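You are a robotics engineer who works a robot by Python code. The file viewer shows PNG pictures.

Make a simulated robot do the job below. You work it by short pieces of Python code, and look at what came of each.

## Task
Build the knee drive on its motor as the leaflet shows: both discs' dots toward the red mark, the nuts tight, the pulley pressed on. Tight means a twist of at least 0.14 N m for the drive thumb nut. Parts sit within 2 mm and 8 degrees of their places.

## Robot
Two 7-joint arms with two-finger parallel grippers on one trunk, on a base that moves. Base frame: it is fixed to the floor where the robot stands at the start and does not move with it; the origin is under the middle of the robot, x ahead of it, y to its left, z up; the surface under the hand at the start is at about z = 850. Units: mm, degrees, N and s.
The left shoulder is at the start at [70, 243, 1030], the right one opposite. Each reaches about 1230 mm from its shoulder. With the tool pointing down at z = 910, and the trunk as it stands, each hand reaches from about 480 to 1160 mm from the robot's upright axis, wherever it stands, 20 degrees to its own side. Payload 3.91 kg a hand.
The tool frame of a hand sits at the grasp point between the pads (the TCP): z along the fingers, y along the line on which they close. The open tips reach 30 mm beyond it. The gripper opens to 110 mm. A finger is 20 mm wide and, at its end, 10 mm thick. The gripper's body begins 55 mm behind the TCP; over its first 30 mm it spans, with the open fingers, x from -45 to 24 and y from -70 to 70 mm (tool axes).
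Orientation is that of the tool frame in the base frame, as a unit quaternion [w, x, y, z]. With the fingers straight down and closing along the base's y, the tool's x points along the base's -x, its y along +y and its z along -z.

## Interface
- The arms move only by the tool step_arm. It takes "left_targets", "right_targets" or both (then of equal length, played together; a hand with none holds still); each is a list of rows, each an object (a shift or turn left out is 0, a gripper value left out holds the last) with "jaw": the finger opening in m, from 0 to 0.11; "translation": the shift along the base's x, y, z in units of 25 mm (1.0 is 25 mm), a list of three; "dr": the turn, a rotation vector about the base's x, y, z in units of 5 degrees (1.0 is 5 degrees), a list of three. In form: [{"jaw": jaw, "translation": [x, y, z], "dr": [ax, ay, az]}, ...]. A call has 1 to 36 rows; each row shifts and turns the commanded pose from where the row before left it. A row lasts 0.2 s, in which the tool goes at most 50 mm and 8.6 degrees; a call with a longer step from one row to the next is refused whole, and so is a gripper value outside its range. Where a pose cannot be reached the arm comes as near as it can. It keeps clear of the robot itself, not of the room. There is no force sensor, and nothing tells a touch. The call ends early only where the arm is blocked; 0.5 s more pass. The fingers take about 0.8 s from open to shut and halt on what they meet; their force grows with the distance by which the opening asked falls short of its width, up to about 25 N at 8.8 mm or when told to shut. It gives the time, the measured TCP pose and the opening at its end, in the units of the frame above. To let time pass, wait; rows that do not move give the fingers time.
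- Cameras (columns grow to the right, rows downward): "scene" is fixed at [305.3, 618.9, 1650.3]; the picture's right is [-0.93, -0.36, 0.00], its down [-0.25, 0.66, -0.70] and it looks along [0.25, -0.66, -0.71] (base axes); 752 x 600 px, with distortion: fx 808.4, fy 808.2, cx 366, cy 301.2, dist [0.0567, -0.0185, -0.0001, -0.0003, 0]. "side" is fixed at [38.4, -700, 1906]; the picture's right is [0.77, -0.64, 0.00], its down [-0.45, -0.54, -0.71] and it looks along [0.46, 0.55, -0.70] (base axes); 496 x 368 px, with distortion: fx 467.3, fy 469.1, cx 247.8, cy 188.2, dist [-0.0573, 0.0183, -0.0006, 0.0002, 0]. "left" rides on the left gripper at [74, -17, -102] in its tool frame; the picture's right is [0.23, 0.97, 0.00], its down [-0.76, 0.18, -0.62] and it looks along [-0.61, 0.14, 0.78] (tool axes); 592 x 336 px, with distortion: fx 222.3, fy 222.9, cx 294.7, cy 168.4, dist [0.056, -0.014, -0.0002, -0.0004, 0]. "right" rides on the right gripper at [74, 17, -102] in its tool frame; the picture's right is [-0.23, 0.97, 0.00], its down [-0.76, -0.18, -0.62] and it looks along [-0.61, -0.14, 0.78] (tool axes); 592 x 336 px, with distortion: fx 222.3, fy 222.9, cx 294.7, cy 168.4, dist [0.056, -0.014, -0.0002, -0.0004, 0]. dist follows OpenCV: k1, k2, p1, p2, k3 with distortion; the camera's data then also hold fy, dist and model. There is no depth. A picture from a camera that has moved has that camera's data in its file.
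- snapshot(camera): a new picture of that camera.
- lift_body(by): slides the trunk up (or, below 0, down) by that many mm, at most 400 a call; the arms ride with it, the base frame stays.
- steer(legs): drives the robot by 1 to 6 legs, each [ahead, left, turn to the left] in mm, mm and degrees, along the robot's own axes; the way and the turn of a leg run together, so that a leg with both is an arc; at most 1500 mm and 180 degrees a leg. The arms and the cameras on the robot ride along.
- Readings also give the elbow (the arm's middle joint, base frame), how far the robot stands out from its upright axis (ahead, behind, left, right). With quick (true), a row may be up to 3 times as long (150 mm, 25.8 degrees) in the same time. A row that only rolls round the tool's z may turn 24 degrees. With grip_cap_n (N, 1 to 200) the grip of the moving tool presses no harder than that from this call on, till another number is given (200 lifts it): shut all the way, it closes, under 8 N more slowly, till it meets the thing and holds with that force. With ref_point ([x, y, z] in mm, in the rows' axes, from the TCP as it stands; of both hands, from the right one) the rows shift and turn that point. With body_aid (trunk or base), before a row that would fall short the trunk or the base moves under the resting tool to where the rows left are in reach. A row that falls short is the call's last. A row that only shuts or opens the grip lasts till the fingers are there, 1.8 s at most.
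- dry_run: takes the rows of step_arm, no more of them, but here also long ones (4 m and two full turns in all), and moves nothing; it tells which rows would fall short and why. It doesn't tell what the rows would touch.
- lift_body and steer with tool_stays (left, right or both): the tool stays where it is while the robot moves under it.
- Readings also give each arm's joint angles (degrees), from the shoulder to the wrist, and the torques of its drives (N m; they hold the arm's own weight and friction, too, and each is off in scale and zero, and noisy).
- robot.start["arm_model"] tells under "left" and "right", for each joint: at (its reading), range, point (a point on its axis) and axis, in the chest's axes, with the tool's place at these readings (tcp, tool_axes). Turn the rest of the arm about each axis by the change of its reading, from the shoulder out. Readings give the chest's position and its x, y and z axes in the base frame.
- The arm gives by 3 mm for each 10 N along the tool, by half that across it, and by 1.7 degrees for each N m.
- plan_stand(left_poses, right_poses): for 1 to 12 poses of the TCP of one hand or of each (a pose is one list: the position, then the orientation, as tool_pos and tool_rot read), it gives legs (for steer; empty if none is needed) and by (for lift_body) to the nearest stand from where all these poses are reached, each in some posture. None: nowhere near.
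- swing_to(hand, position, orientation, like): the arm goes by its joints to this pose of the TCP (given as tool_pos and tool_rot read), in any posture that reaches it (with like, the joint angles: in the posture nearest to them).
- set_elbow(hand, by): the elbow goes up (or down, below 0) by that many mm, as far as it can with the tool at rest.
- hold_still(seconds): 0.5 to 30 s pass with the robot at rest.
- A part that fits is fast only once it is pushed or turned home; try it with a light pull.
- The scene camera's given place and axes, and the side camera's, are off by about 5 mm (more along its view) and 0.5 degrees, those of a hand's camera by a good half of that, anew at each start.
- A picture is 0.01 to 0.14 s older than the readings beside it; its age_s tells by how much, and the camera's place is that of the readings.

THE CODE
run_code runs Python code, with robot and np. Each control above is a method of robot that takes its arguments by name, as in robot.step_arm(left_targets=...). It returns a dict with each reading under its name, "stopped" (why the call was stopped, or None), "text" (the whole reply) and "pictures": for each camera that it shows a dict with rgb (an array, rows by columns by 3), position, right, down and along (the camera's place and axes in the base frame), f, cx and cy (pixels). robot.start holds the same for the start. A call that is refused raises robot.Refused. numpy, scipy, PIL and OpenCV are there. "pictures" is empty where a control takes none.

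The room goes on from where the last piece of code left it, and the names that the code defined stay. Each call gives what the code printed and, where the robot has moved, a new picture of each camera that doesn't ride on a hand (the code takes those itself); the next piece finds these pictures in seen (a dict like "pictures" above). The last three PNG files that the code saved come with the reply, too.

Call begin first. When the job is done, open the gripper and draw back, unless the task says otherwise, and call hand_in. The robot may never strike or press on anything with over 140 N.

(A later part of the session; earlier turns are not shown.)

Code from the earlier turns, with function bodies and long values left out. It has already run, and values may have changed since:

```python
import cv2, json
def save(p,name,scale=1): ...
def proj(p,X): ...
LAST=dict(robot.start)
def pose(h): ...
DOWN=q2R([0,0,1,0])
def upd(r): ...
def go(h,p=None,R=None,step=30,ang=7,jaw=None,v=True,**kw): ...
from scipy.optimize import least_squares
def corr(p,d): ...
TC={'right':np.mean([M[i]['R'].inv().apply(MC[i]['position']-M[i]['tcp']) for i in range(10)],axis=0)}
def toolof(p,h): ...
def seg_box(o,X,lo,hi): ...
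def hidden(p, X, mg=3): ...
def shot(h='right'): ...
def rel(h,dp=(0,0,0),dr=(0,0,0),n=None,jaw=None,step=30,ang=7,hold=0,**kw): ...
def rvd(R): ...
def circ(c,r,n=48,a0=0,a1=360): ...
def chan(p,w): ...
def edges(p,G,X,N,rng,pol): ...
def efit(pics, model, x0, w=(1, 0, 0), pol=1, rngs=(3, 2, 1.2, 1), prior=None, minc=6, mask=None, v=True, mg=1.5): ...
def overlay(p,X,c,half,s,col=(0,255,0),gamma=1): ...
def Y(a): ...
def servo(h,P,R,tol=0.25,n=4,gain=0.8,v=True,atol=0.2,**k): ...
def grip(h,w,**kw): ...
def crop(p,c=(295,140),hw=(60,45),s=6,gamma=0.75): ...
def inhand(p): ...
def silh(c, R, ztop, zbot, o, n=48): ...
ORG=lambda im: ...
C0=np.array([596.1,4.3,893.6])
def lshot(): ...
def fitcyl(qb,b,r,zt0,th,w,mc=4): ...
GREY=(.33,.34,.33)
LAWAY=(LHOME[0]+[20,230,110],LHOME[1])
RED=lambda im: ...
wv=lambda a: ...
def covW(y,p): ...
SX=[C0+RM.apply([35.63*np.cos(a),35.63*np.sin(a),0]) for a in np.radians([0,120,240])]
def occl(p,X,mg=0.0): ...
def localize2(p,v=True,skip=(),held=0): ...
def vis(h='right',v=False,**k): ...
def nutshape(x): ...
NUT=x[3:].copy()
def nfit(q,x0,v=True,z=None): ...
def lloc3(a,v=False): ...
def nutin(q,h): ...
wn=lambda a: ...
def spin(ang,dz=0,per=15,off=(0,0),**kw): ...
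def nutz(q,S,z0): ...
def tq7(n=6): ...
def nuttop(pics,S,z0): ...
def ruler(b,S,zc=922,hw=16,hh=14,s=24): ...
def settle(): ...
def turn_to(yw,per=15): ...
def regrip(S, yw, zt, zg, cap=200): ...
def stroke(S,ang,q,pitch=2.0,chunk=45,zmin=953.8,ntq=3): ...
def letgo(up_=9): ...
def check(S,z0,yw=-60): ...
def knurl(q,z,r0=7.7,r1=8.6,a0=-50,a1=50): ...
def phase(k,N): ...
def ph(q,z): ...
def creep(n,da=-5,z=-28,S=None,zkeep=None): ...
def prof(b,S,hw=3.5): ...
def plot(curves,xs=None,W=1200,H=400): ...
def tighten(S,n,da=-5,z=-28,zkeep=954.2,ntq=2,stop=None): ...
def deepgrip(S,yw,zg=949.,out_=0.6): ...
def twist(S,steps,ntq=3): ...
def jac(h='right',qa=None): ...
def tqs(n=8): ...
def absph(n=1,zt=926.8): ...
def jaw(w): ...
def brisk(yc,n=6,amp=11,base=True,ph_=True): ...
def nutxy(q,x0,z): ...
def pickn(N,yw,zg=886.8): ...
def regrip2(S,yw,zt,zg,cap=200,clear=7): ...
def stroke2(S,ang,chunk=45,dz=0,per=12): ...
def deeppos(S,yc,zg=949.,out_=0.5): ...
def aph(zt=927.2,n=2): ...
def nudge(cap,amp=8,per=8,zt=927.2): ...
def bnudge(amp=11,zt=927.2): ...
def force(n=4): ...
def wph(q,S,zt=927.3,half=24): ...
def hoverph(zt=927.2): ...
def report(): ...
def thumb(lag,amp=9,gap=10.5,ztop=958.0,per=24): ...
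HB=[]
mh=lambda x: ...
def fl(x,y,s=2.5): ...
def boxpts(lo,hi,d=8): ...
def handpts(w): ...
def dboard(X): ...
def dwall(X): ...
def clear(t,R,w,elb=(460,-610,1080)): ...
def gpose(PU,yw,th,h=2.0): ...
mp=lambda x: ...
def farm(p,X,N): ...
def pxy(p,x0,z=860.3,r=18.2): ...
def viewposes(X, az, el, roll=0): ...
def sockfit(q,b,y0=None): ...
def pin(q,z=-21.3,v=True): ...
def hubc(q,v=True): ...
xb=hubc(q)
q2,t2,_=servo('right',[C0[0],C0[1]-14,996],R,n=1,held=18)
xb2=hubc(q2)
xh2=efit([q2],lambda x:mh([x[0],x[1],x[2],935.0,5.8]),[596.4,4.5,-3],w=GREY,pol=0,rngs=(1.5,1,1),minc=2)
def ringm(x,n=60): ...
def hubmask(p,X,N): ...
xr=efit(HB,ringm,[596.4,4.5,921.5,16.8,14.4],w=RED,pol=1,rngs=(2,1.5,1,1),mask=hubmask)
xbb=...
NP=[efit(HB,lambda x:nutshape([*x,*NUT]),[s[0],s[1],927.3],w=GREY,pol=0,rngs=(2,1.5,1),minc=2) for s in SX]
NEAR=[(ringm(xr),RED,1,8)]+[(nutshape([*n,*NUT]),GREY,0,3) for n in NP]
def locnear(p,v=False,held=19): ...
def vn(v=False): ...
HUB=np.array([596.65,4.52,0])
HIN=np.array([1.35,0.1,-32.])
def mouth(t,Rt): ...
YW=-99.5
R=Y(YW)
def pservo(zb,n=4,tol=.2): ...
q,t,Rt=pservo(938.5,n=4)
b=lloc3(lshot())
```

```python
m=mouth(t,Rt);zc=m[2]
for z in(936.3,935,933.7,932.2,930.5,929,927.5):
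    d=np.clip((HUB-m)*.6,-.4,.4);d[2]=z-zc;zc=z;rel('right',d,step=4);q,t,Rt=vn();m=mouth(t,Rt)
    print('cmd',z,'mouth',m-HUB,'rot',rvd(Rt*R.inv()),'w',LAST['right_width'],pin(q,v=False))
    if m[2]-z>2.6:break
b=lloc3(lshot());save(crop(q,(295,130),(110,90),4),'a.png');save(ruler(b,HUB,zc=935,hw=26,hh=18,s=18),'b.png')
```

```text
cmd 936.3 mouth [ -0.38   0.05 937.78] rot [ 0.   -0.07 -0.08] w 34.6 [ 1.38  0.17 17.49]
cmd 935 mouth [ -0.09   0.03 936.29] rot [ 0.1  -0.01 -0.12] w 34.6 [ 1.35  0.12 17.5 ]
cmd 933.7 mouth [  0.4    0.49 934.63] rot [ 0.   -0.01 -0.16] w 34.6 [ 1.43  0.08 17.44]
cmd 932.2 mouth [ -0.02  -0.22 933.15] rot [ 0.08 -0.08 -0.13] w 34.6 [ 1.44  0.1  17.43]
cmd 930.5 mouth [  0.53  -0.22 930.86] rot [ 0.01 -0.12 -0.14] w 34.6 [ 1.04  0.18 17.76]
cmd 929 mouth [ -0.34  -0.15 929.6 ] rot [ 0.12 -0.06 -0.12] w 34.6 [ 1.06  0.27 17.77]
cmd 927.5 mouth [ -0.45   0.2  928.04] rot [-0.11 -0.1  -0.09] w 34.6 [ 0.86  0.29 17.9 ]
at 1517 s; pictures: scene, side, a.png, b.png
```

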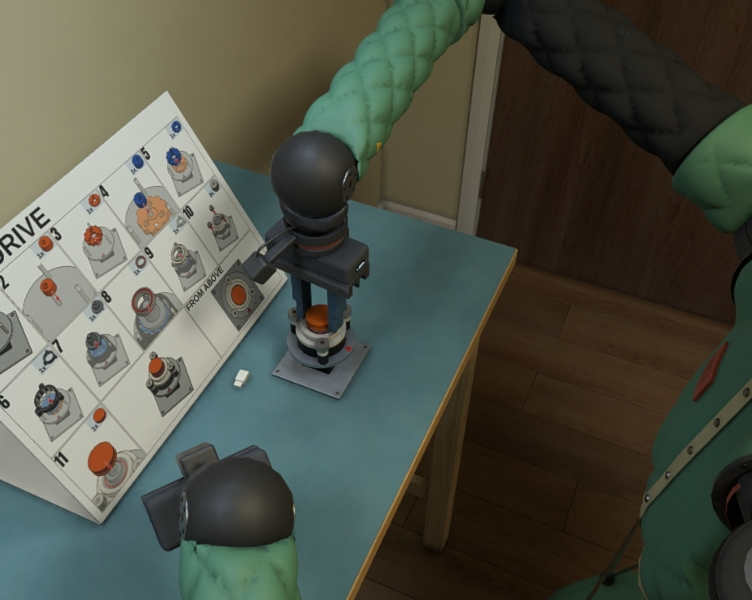

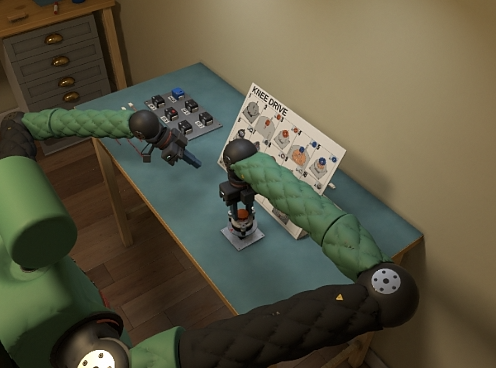

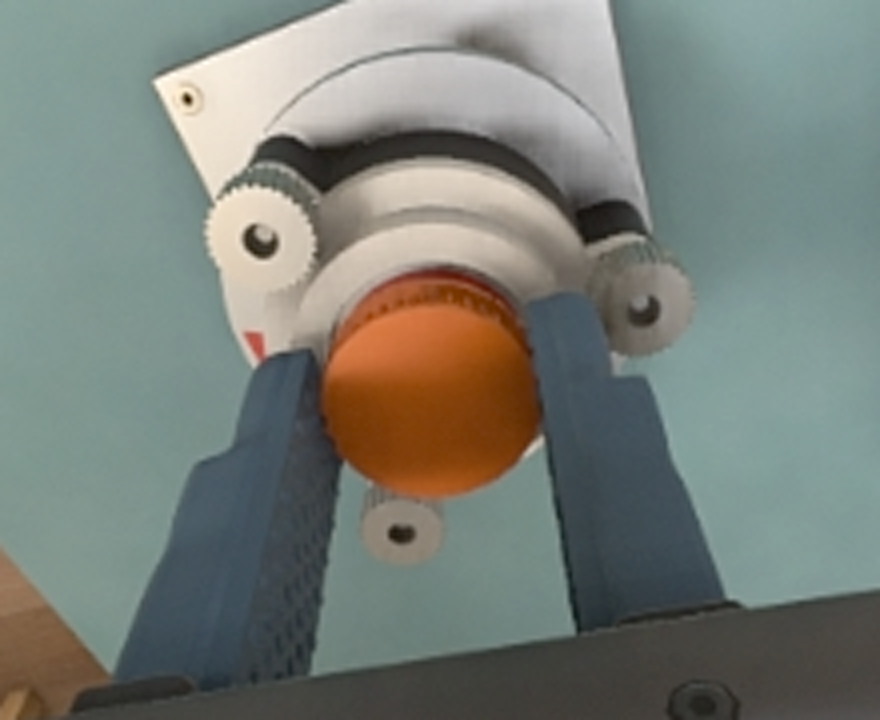

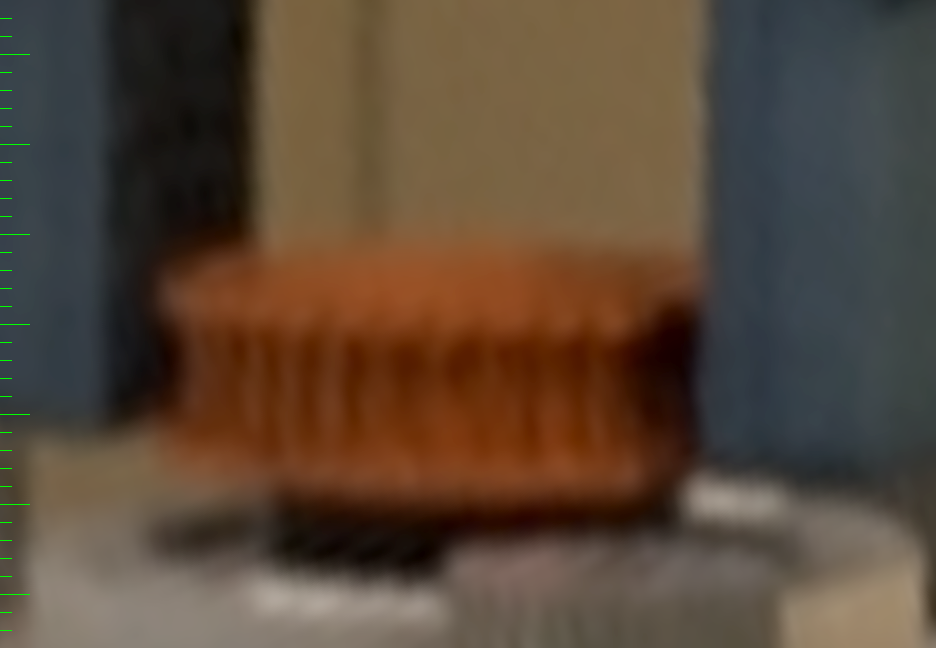

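```python
T0=tqs(4);Jv,Jw,_=jac()
for z in(926.2,924.7,923.2):
    rel('right',(0,0,z-zc),step=4);zc=z;q,t,Rt=vn();m=mouth(t,Rt)
    print('cmd',z,'mouth',m-HUB,'F',force(3),'w',LAST['right_width'],pin(q,v=False))
rel('right',(0,0,2.5));grip('right',46);rel('right',(0,0,22),step=8)
q,t,Rt=vn(True);b=lloc3(lshot());PB0=b
save(crop(q,(295,130),(110,90),4),'a.png');save(ruler(b,HUB,zc=932,hw=26,hh=16,s=18),'b.png')
```

```text
cmd 926.2 mouth [ -0.21   0.08 928.03] F [-2.27 -3.68 -2.46] w 34.6 [ 0.77  0.14 18.05]
cmd 924.7 mouth [ -0.33  -0.2  928.06] F [-2.27 -1.73 -4.26] w 34.6 [ 0.73  0.26 18.11]
cmd 923.2 mouth [ -0.34  -0.14 928.02] F [ 1.2   2.8  -9.36] w 34.6 [ 0.67  0.16 18.15]
width 46.8
near [ 0.84 -0.07 -0.69 -0.04 -0.01 -0.26] (24, 31, 51, 8) 0.21
at 1527 s; pictures: scene, side, a.png, b.png
```

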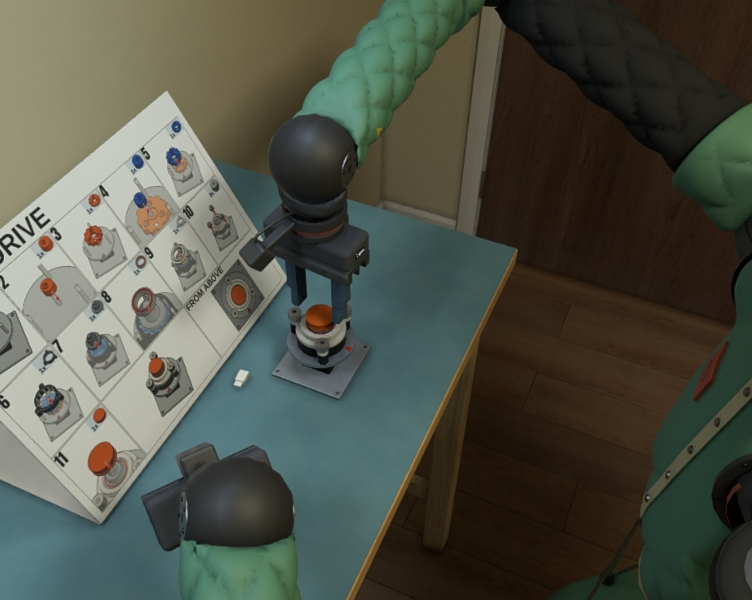

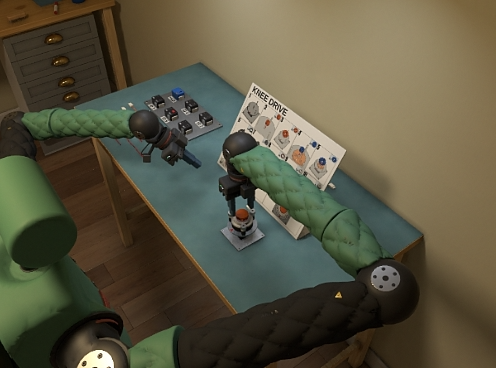

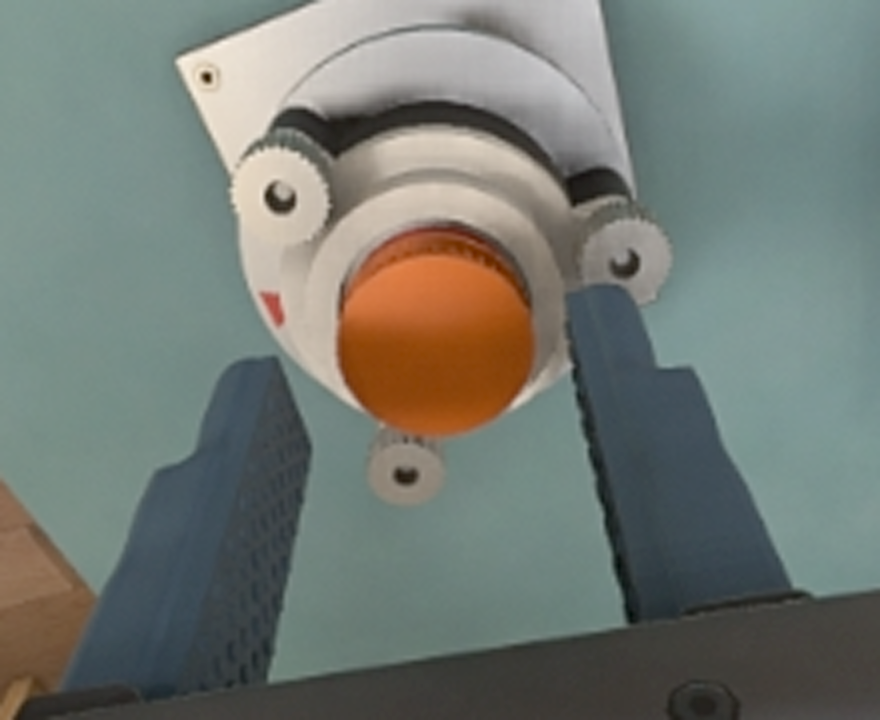

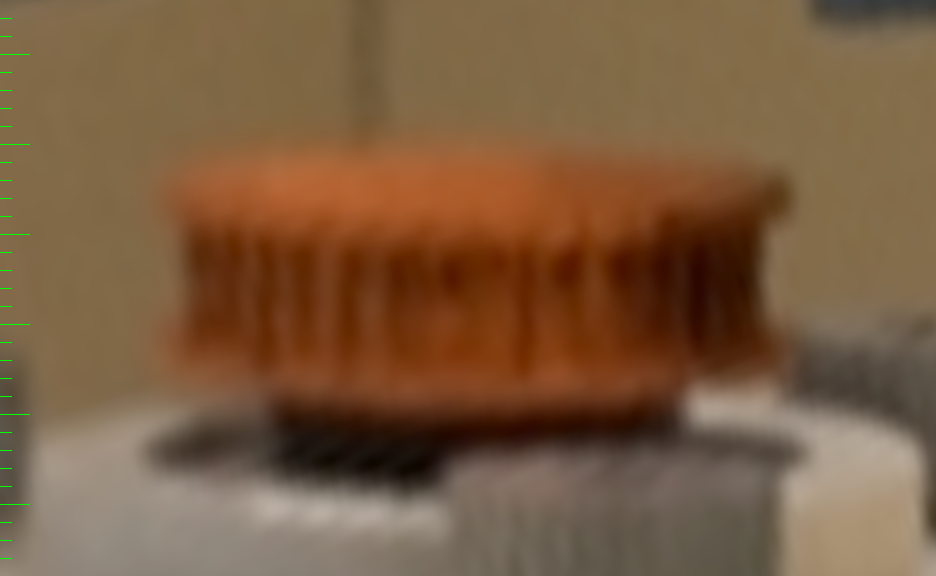

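```python
grip('right',4)
def hservo(z,n=3):
    for i in range(n):
        q,t,Rt=vn();d=HUB+[0,0,z]-t
        if np.linalg.norm(d)<.5:break
        rel('right',d*(1 if np.linalg.norm(d)>2.5 else .7),rvd(R*Rt.inv())*.7,step=10)
    return vn()
q,t,Rt=hservo(973);print(t-HUB,q['q']);T0=tqs(5);Jv,Jw,_=jac();zc=t[2]
for z in(970,967.5,965,962,959,956,953,950,947):
    r=rel('right',(0,0,z-zc),step=3);zc=z;q,t,Rt=vn();print('cmd',z,t-HUB,'F',force(3),q['q'],pose('right')[0][2])
    if r.get('stopped'):break
b=lloc3(lshot());save(ruler(b,HUB,zc=932,hw=26,hh=16,s=18),'b.png')
```

```text
width 4.8
[ -0.56   0.13 972.57] (22, 50, 50, 0)
cmd 970 [ -0.88  -1.5  970.26] F [ 0.08 -0.75 -0.07] (20, 48, 50, 0) 969.9
cmd 967.5 [ -0.71  -1.41 969.9 ] F [ 0.78 -0.3  -6.29] (22, 44, 51, 0) 969.8
cmd 965 [ -0.61  -1.28 969.92] F [  3.29   1.35 -13.49] (22, 45, 50, 0) 969.7
cmd 962 [ -0.73  -1.45 969.8 ] F [  0.3   -0.28 -18.78] (22, 45, 50, 0) 969.7
cmd 959 [ -0.74  -1.48 969.74] F [  3.61   1.19 -27.14] (22, 46, 49, 0) 969.6
cmd 956 [ -0.61  -1.33 969.61] F [  4.87   1.39 -33.99] (22, 45, 50, 0) 969.5
cmd 953 [ -0.59  -1.14 969.64] F [  2.35  -0.46 -41.06] (22, 45, 50, 0) 969.5
cmd 950 [ -0.63  -1.09 969.6 ] F [  1.55   1.33 -49.3 ] (22, 47, 50, 0) 969.4
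cmd 947 [ -0.54  -0.99 969.56] F [  2.47   1.67 -55.85] (21, 47, 49, 0) 969.4
at 1549 s; pictures: scene, side, b.png
```

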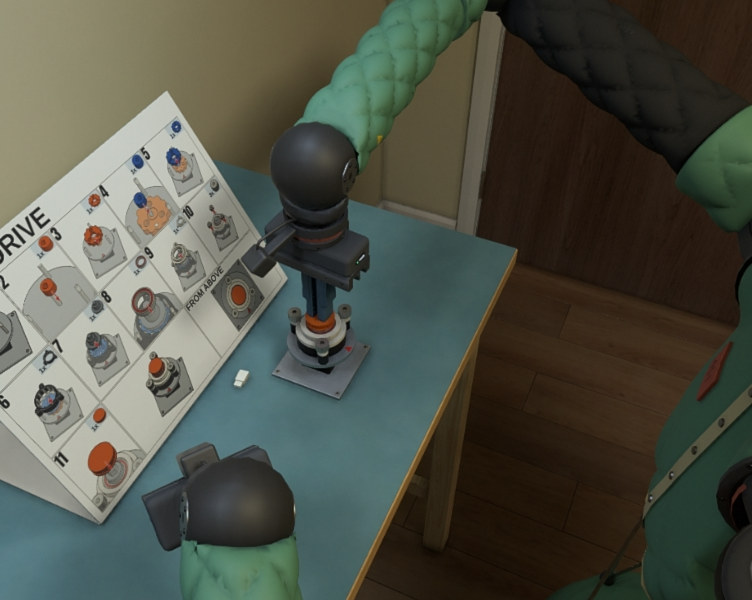

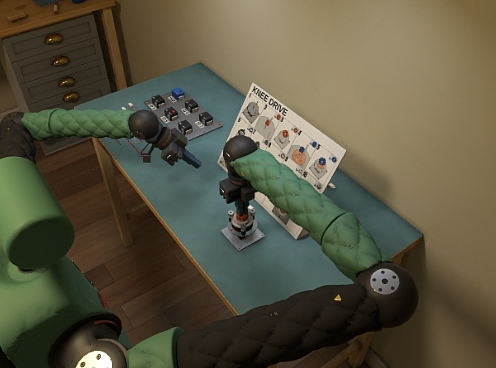

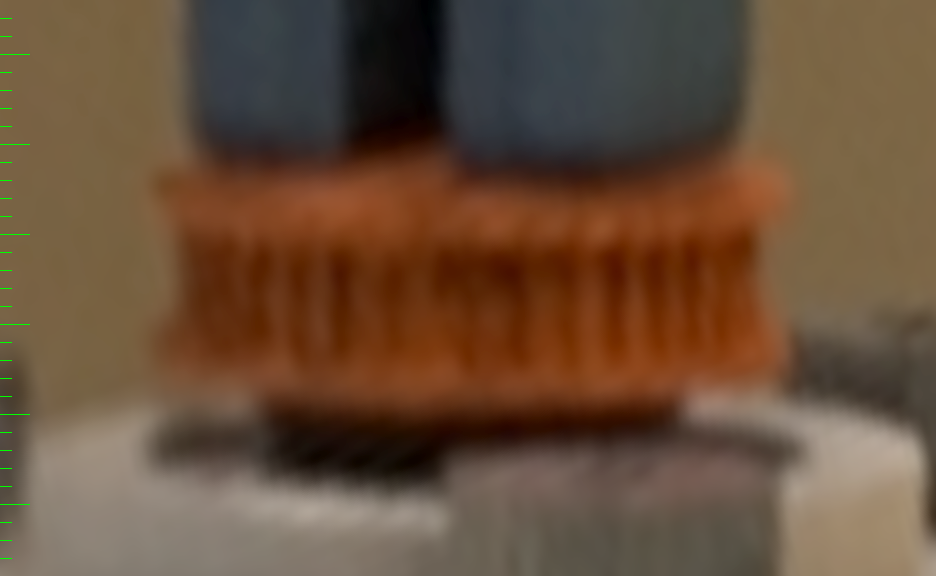

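```python
rel('right',(0,0,27),step=7);grip('right',46)
q,t,Rt=hservo(974,n=2);zc=t[2]
for z in(967,962.5):
    d=np.clip((HUB-t)*.6,-.8,.8);d[2]=z-zc;zc=z;rel('right',d,step=4);q,t,Rt=vn()
print(t-HUB);T0=tqs(5)
grip('right',0,grip_cap_n=16);q,t,Rt=vn();z0=t[2]
def ptop(q): return efit([q],lambda x:circ([x[0],x[1],x[2]],17.6,48,-220,20),[HUB[0],HUB[1],938.8],w=ORG,pol=1,rngs=(2,1.5,1),prior=[.1,.1,9],v=False,mg=1)
print(t-HUB,ptop(q));b0=lloc3(lshot())
for k in range(4):
    rel('right',(0,0,1.3));q,t,Rt=vn();print('cmd +%.1f'%(1.3*k+1.3),'hand rose %.2f'%(t[2]-z0),'pulley',ptop(q),'F',force(3))
    if t[2]-z0>1.5:break
b=lloc3(lshot());save(np.vstack([ruler(b0,HUB,zc=932,hw=26,hh=12,s=18),ruler(b,HUB,zc=932,hw=26,hh=12,s=18)]),'b.png')
```

```text
width 45.7
[  0.24  -0.19 963.17]
width 34.8
[  0.26  -0.13 962.22] [596.99   4.55 938.59]
cmd +1.3 hand rose 0.01 pulley [597.06   4.53 938.69] F [0.29 1.67 1.26]
cmd +2.6 hand rose 1.06 pulley [596.81   4.53 939.24] F [ 0.23 -1.43  6.03]
cmd +3.9 hand rose 1.04 pulley [597.06   4.54 939.59] F [1.15 4.09 8.73]
cmd +5.2 hand rose 5.44 pulley [596.6    4.58 942.69] F [-2.41 -1.82  1.52]
at 1565 s; pictures: scene, side, b.png
```

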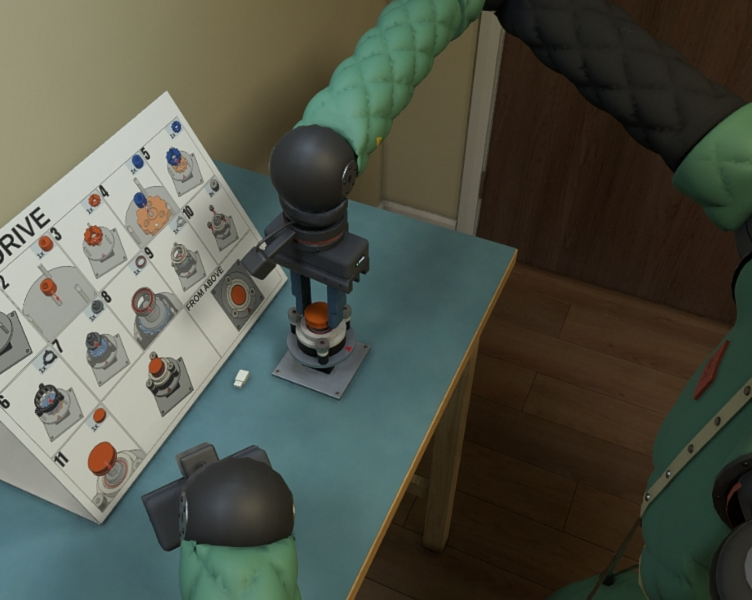

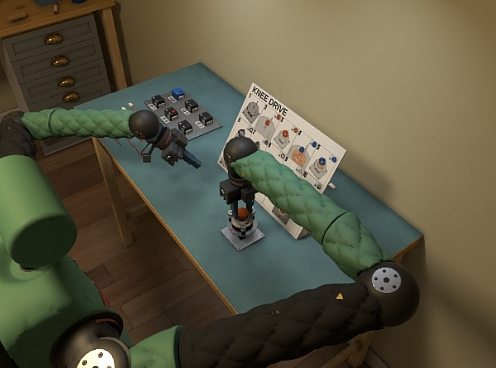

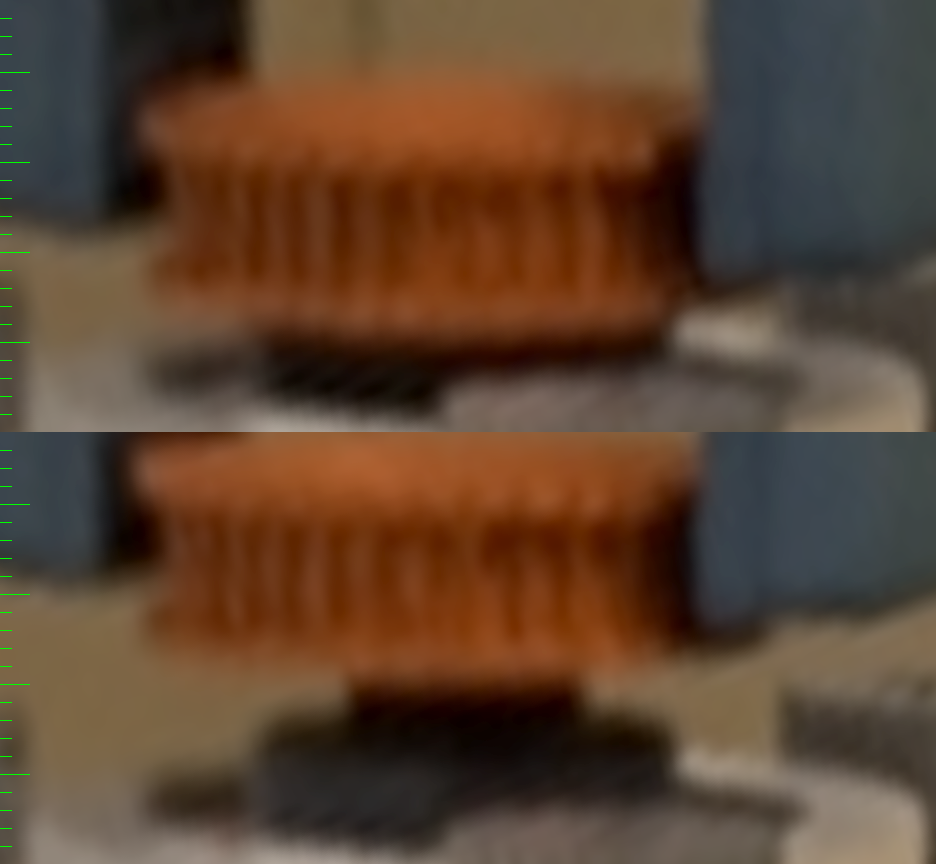

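```python
grip('right',0,grip_cap_n=200);q,t,Rt=vn();z1=t[2];print(t-HUB,ptop(q));zc=0
for k in range(11):
    rel('right',(0,0,-1.0));zc-=1;q,t,Rt=vn();print('cmd %.1f'%zc,'hand %.2f'%(t[2]-z1),'lag %.2f'%(t[2]-z1-zc),(t-HUB)[:2],'pulley',ptop(q)[2].round(2),'Fz',force(2)[2].round(1))
```

```text
width 34.3
[ -0.07  -0.25 967.3 ] [596.66   4.52 943.8 ]
cmd -1.0 hand -0.40 lag 0.60 [0.16 0.33] pulley 942.58 Fz 0.5
cmd -2.0 hand -1.70 lag 0.30 [0.54 0.34] pulley 941.33 Fz -0.0
cmd -3.0 hand -2.46 lag 0.54 [ 0.15 -0.3 ] pulley 941.38 Fz 1.2
cmd -4.0 hand -2.83 lag 1.17 [0.35 0.29] pulley 940.29 Fz 2.0
cmd -5.0 hand -4.23 lag 0.77 [0.7  0.15] pulley 939.1 Fz 0.6
cmd -6.0 hand -5.33 lag 0.67 [0.3  0.18] pulley 937.96 Fz 1.3
cmd -7.0 hand -5.20 lag 1.80 [ 0.27 -0.11] pulley 938.45 Fz -3.4
cmd -8.0 hand -5.22 lag 2.78 [0.24 0.02] pulley 938.32 Fz -5.6
cmd -9.0 hand -5.18 lag 3.82 [0.22 0.04] pulley 938.34 Fz -8.1
cmd -10.0 hand -5.22 lag 4.78 [ 0.21 -0.05] pulley 938.42 Fz -10.2
cmd -11.0 hand -5.22 lag 5.78 [0.21 0.  ] pulley 938.33 Fz -12.7
at 1581 s; pictures: scene, side
```

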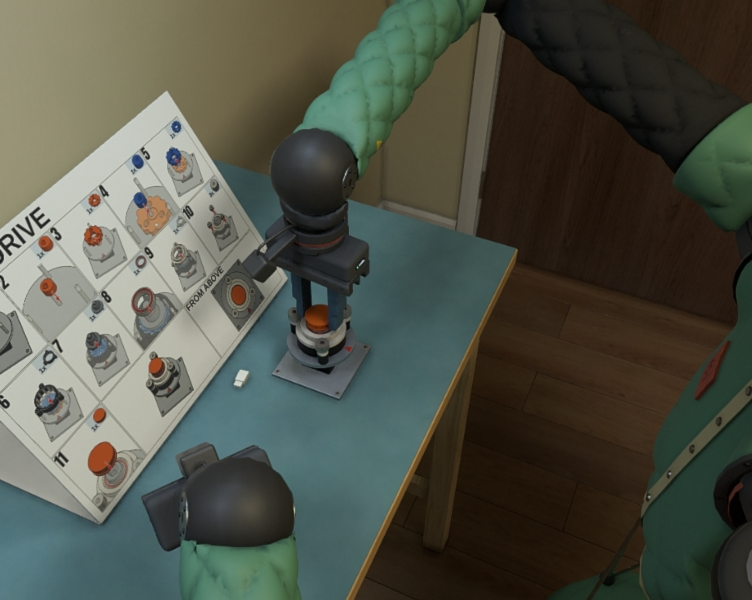

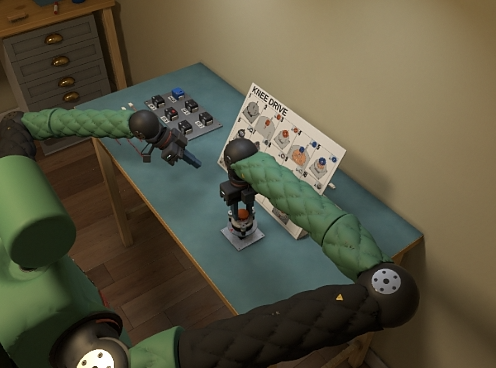

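```python
def presshome(lag=22):
    grip('right',46);rel('right',(0,0,16),step=8);grip('right',4);q,t,Rt=hservo(973)
    global T0
    T0=tqs(4);rel('right',np.r_[(HUB-t)[:2]*.5,967-t[2]],step=3);r=rel('right',(0,0,-(lag-3)),step=3);upd(robot.hold_still(seconds=1));q,t,Rt=vn();print('pressed',t-HUB,force(3))
    rel('right',(0,0,lag+5 if not r.get('stopped') else 5),step=7);grip('right',46)
rel('right',(0,0,4.5));presshome()
q,t,Rt=hservo(974,n=2);zc=t[2]
for z in(967,962.5):
    d=np.clip((HUB-t)*.6,-.8,.8);d[2]=z-zc;zc=z;rel('right',d,step=4);q,t,Rt=vn()
print(t-HUB);T0=tqs(5)
grip('right',0,grip_cap_n=16);q,t,Rt=vn();z0=t[2];print(t-HUB,ptop(q));tot=0
for dz in(1.3,.9,.7,.6):
    rel('right',(0,0,dz));tot+=dz;q,t,Rt=vn();Fz=force(4);print('cmd +%.1f'%tot,'hand rose %.2f'%(t[2]-z0),'pulley',ptop(q)[2].round(2),'F',Fz)
    if t[2]-z0>1.6 or Fz[2]>6.5:break
```

```text
width 46.4
width 4.9
pressed [ -0.12   0.25 970.02] [  5.75   3.16 -55.96]
width 45.8
[ -0.19   0.04 963.03]
width 34.5
[ -0.3   -0.45 962.07] [596.61   4.56 939.11]
cmd +1.3 hand rose 1.05 pulley 939.67 F [1.55 3.34 1.5 ]
cmd +2.2 hand rose 1.05 pulley 939.28 F [-2.3   0.94  5.09]
cmd +2.9 hand rose 1.06 pulley 939.37 F [-1.12  2.43  7.41]
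at 1609 s; pictures: scene, side
```

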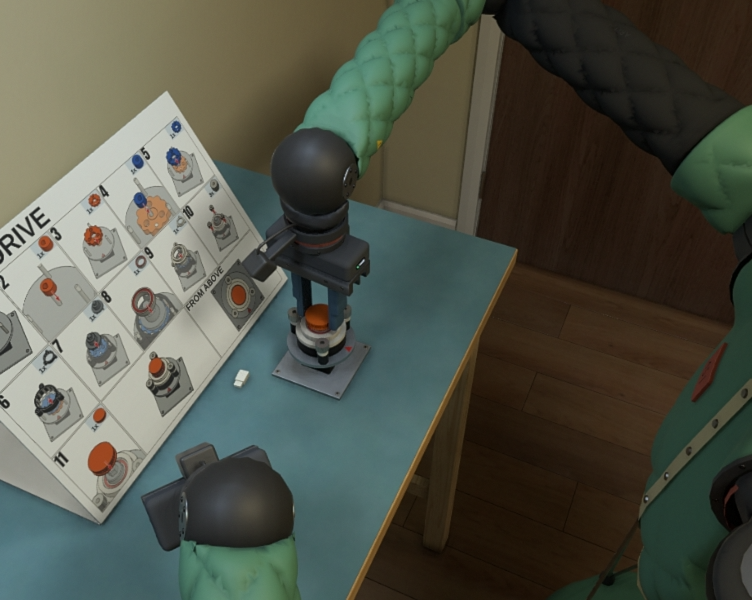

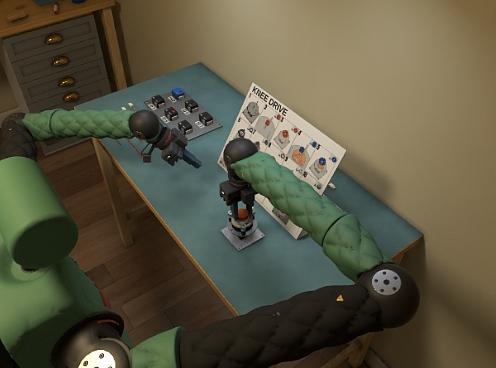

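```python
rel('right',(0,0,-5.5),step=3);q,t,Rt=vn();print(t[2]-z0,ptop(q));rel('right',(0,0,2.3))
presshome(20)
rel('right',(0,0,15));grip('right',80);FIN=[]
for yw in(-99.5,-30,40):
    turn_to(yw);go('right',[HUB[0],HUB[1],992],Y(yw),v=False);FIN.append(locnear(shot(),v=True,held=0))
xf=efit(FIN,lambda x:circ(x[:3],17.6,48),[HUB[0],HUB[1],938.5],w=ORG,pol=1,rngs=(2,1.5,1))
b=lloc3(lshot());save(ruler(b,HUB,zc=912,hw=62,hh=42,s=10),'b.png');save(np.hstack([crop(p,(295,130),(100,90),3) for p in FIN]),'a.png')
```

```text
0.07497855799704212 [596.54   4.56 938.6 ]
width 45.8
width 5.1
pressed [  0.47   0.02 970.  ] [  2.27   4.72 -50.51]
width 46.0
width 79.8
near [ 0.24 -0.27 -0.51 -0.1   0.   -0.1 ] (28, 52, 49, 51) 0.11
near [ 0.57  0.49  0.6   0.1  -0.18 -0.08] (28, 50, 51, 51) 0.11
near [-0.14  0.08  0.02 -0.    0.02 -0.  ] (28, 52, 48, 46) 0.19
fit [596.74   4.74 938.38] n 141 mad 0.225
at 1632 s; pictures: scene, side, b.png, a.png
```

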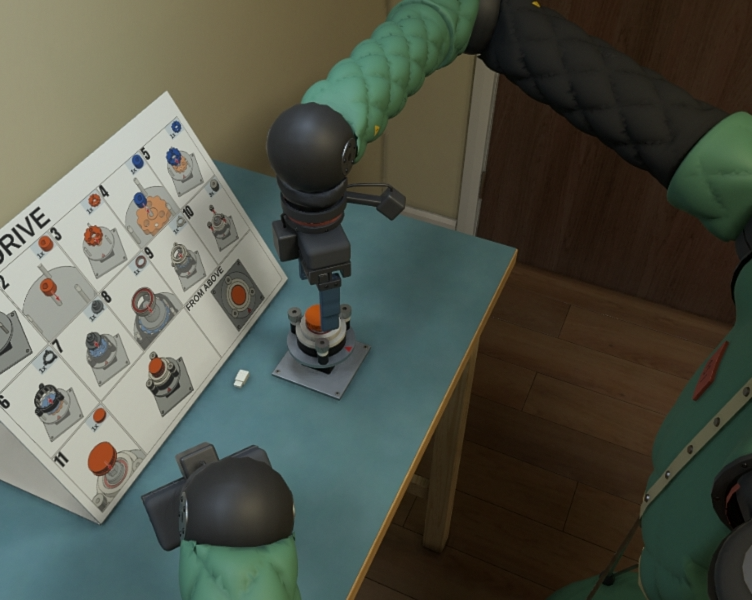

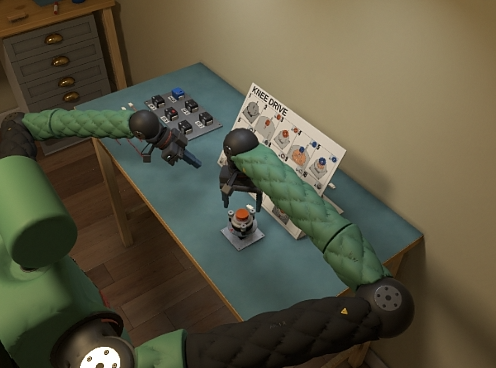

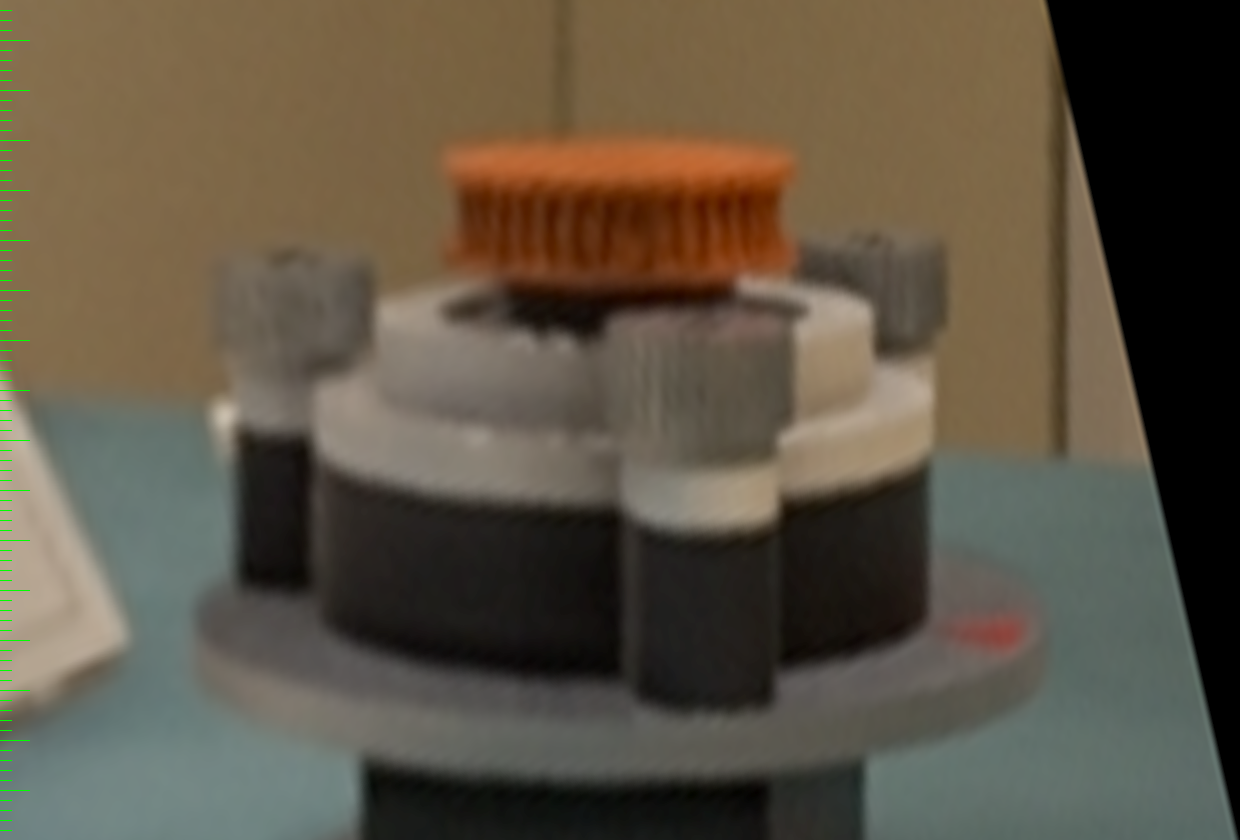

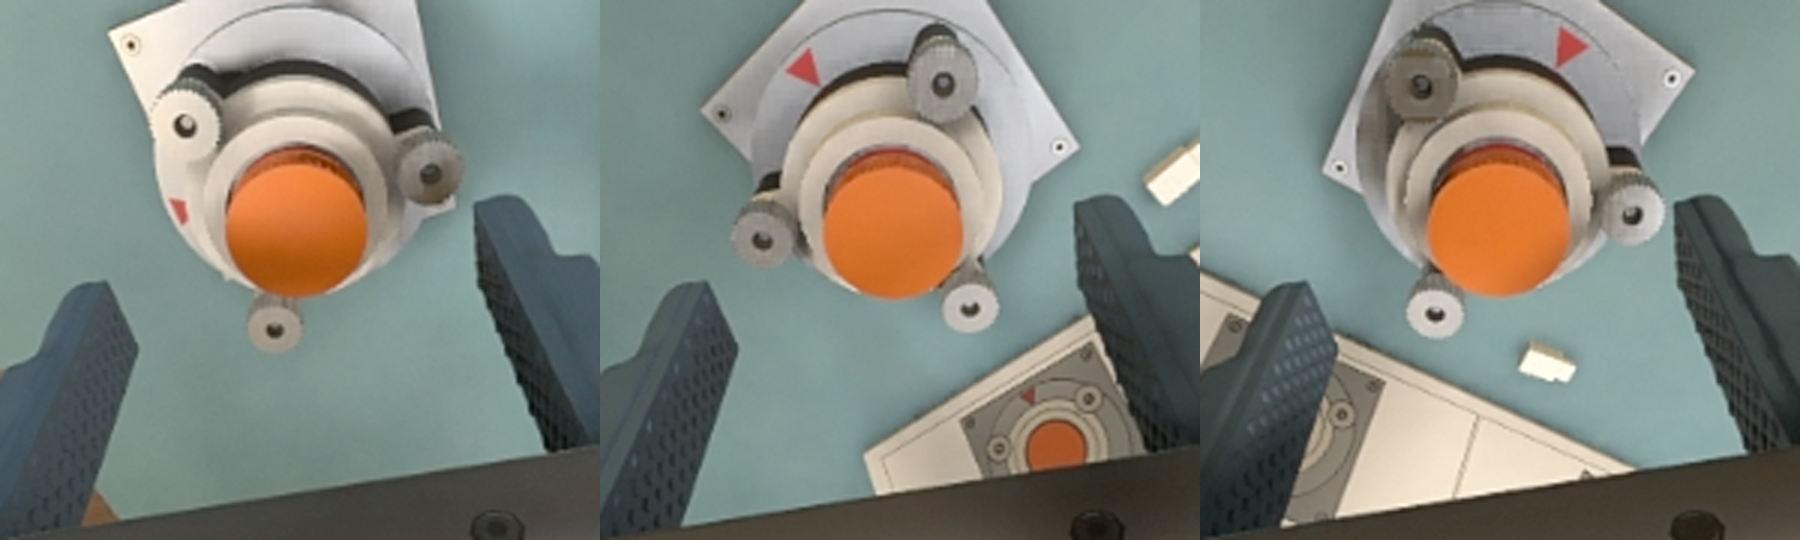

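```python
rel('right',(0,0,60));turn_to(0);go('right',[620,-230,1120],Y(0),jaw=110)
t_,R_=pose('left');go('left',t_+[-10,40,90],R_);go('left',LAWAY[0]+[0,20,50],LAWAY[1],jaw=110)
upd(robot.hold_still(seconds=3))
s1=robot.snapshot(camera='side')['pictures']['side']['rgb'];c1=robot.snapshot(camera='scene')['pictures']['scene']['rgb']
P0=robot.start['pictures'];print(list(P0.keys()),LAST['left_width'],LAST['right_width'])
save(np.hstack([P0['scene']['rgb'],c1]),'a.png');save(cv2.resize(np.hstack([P0['side']['rgb'],s1]),None,fx=1.9,fy=1.9,interpolation=cv2.INTER_CUBIC),'b.png')
```

```text
right at [ 619.5 -232.1 1121.1] err [-0.5 -2.1  1.1] rot err [ 0.11 -0.11  0.  ] w 109.7
left at [ 601.2  312.9 1039.3] err [-1.7  1.   0.2] rot err [0. 0. 0.] w 0.3
left at [ 607.4  426.9 1105. ] err [ 1.3 -1.   0.9] rot err [-0.25 -0.22 -0.09] w 109.7
['scene', 'right', 'left', 'side'] 109.7 109.7
at 1642 s; pictures: scene, side, a.png, b.png
```

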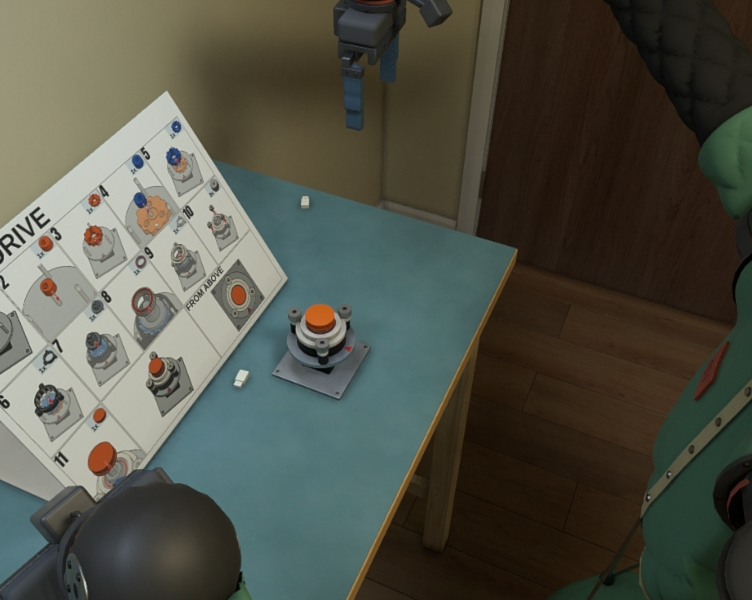

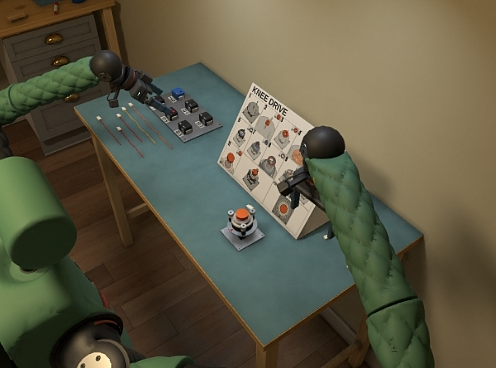

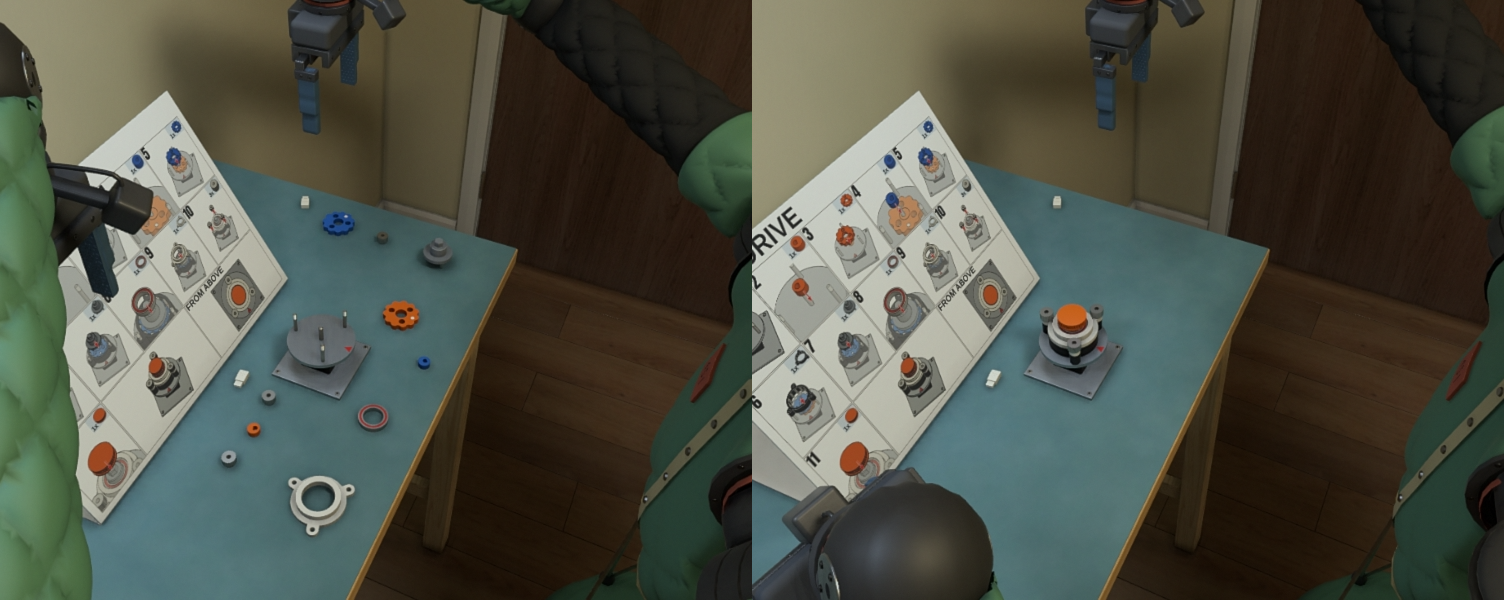

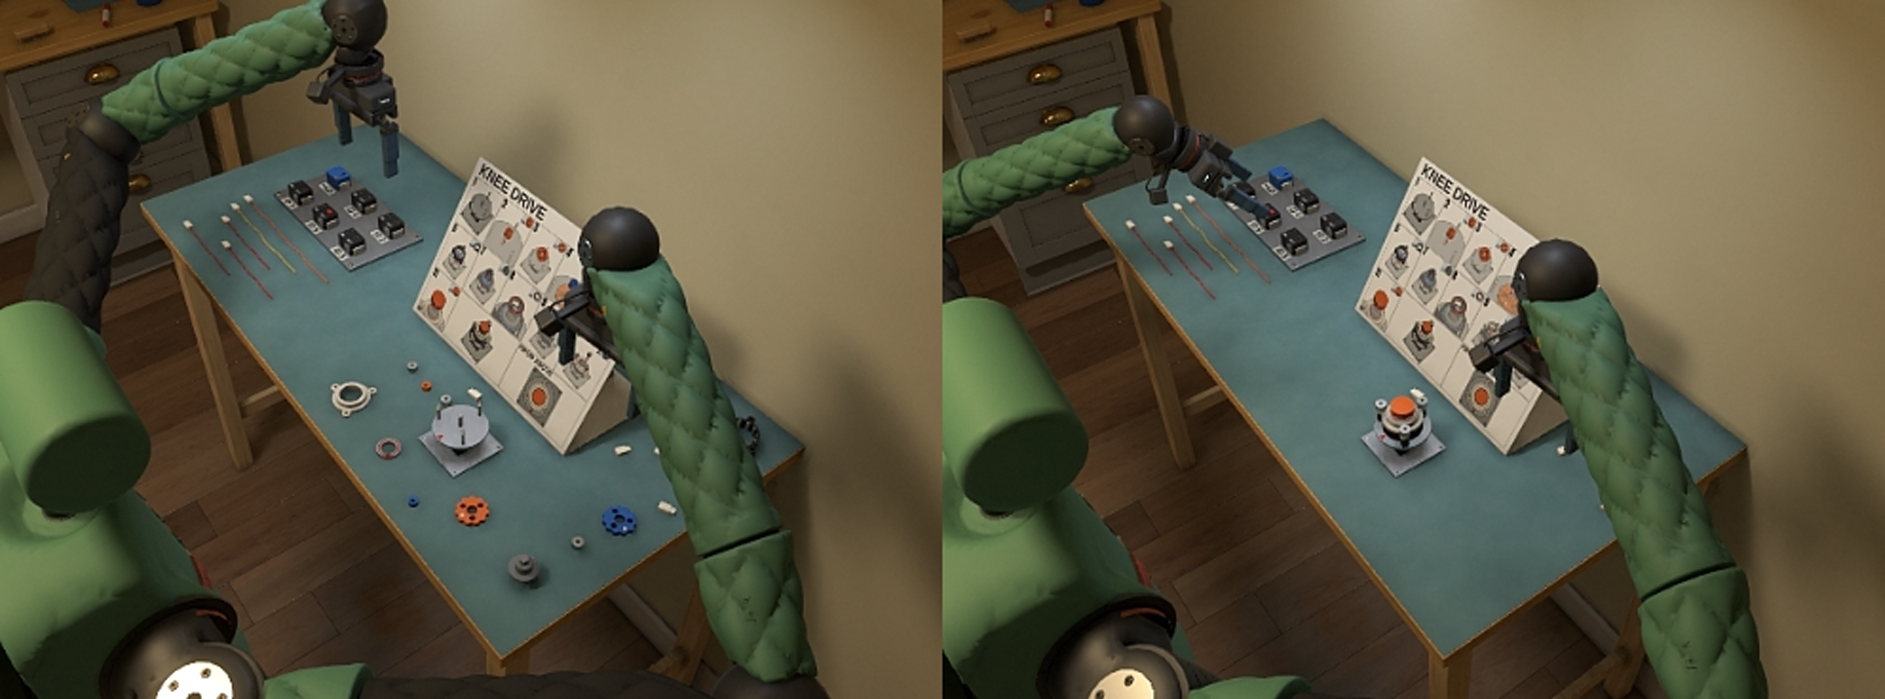

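Request:
hand_in()

```text
Handed in.
```

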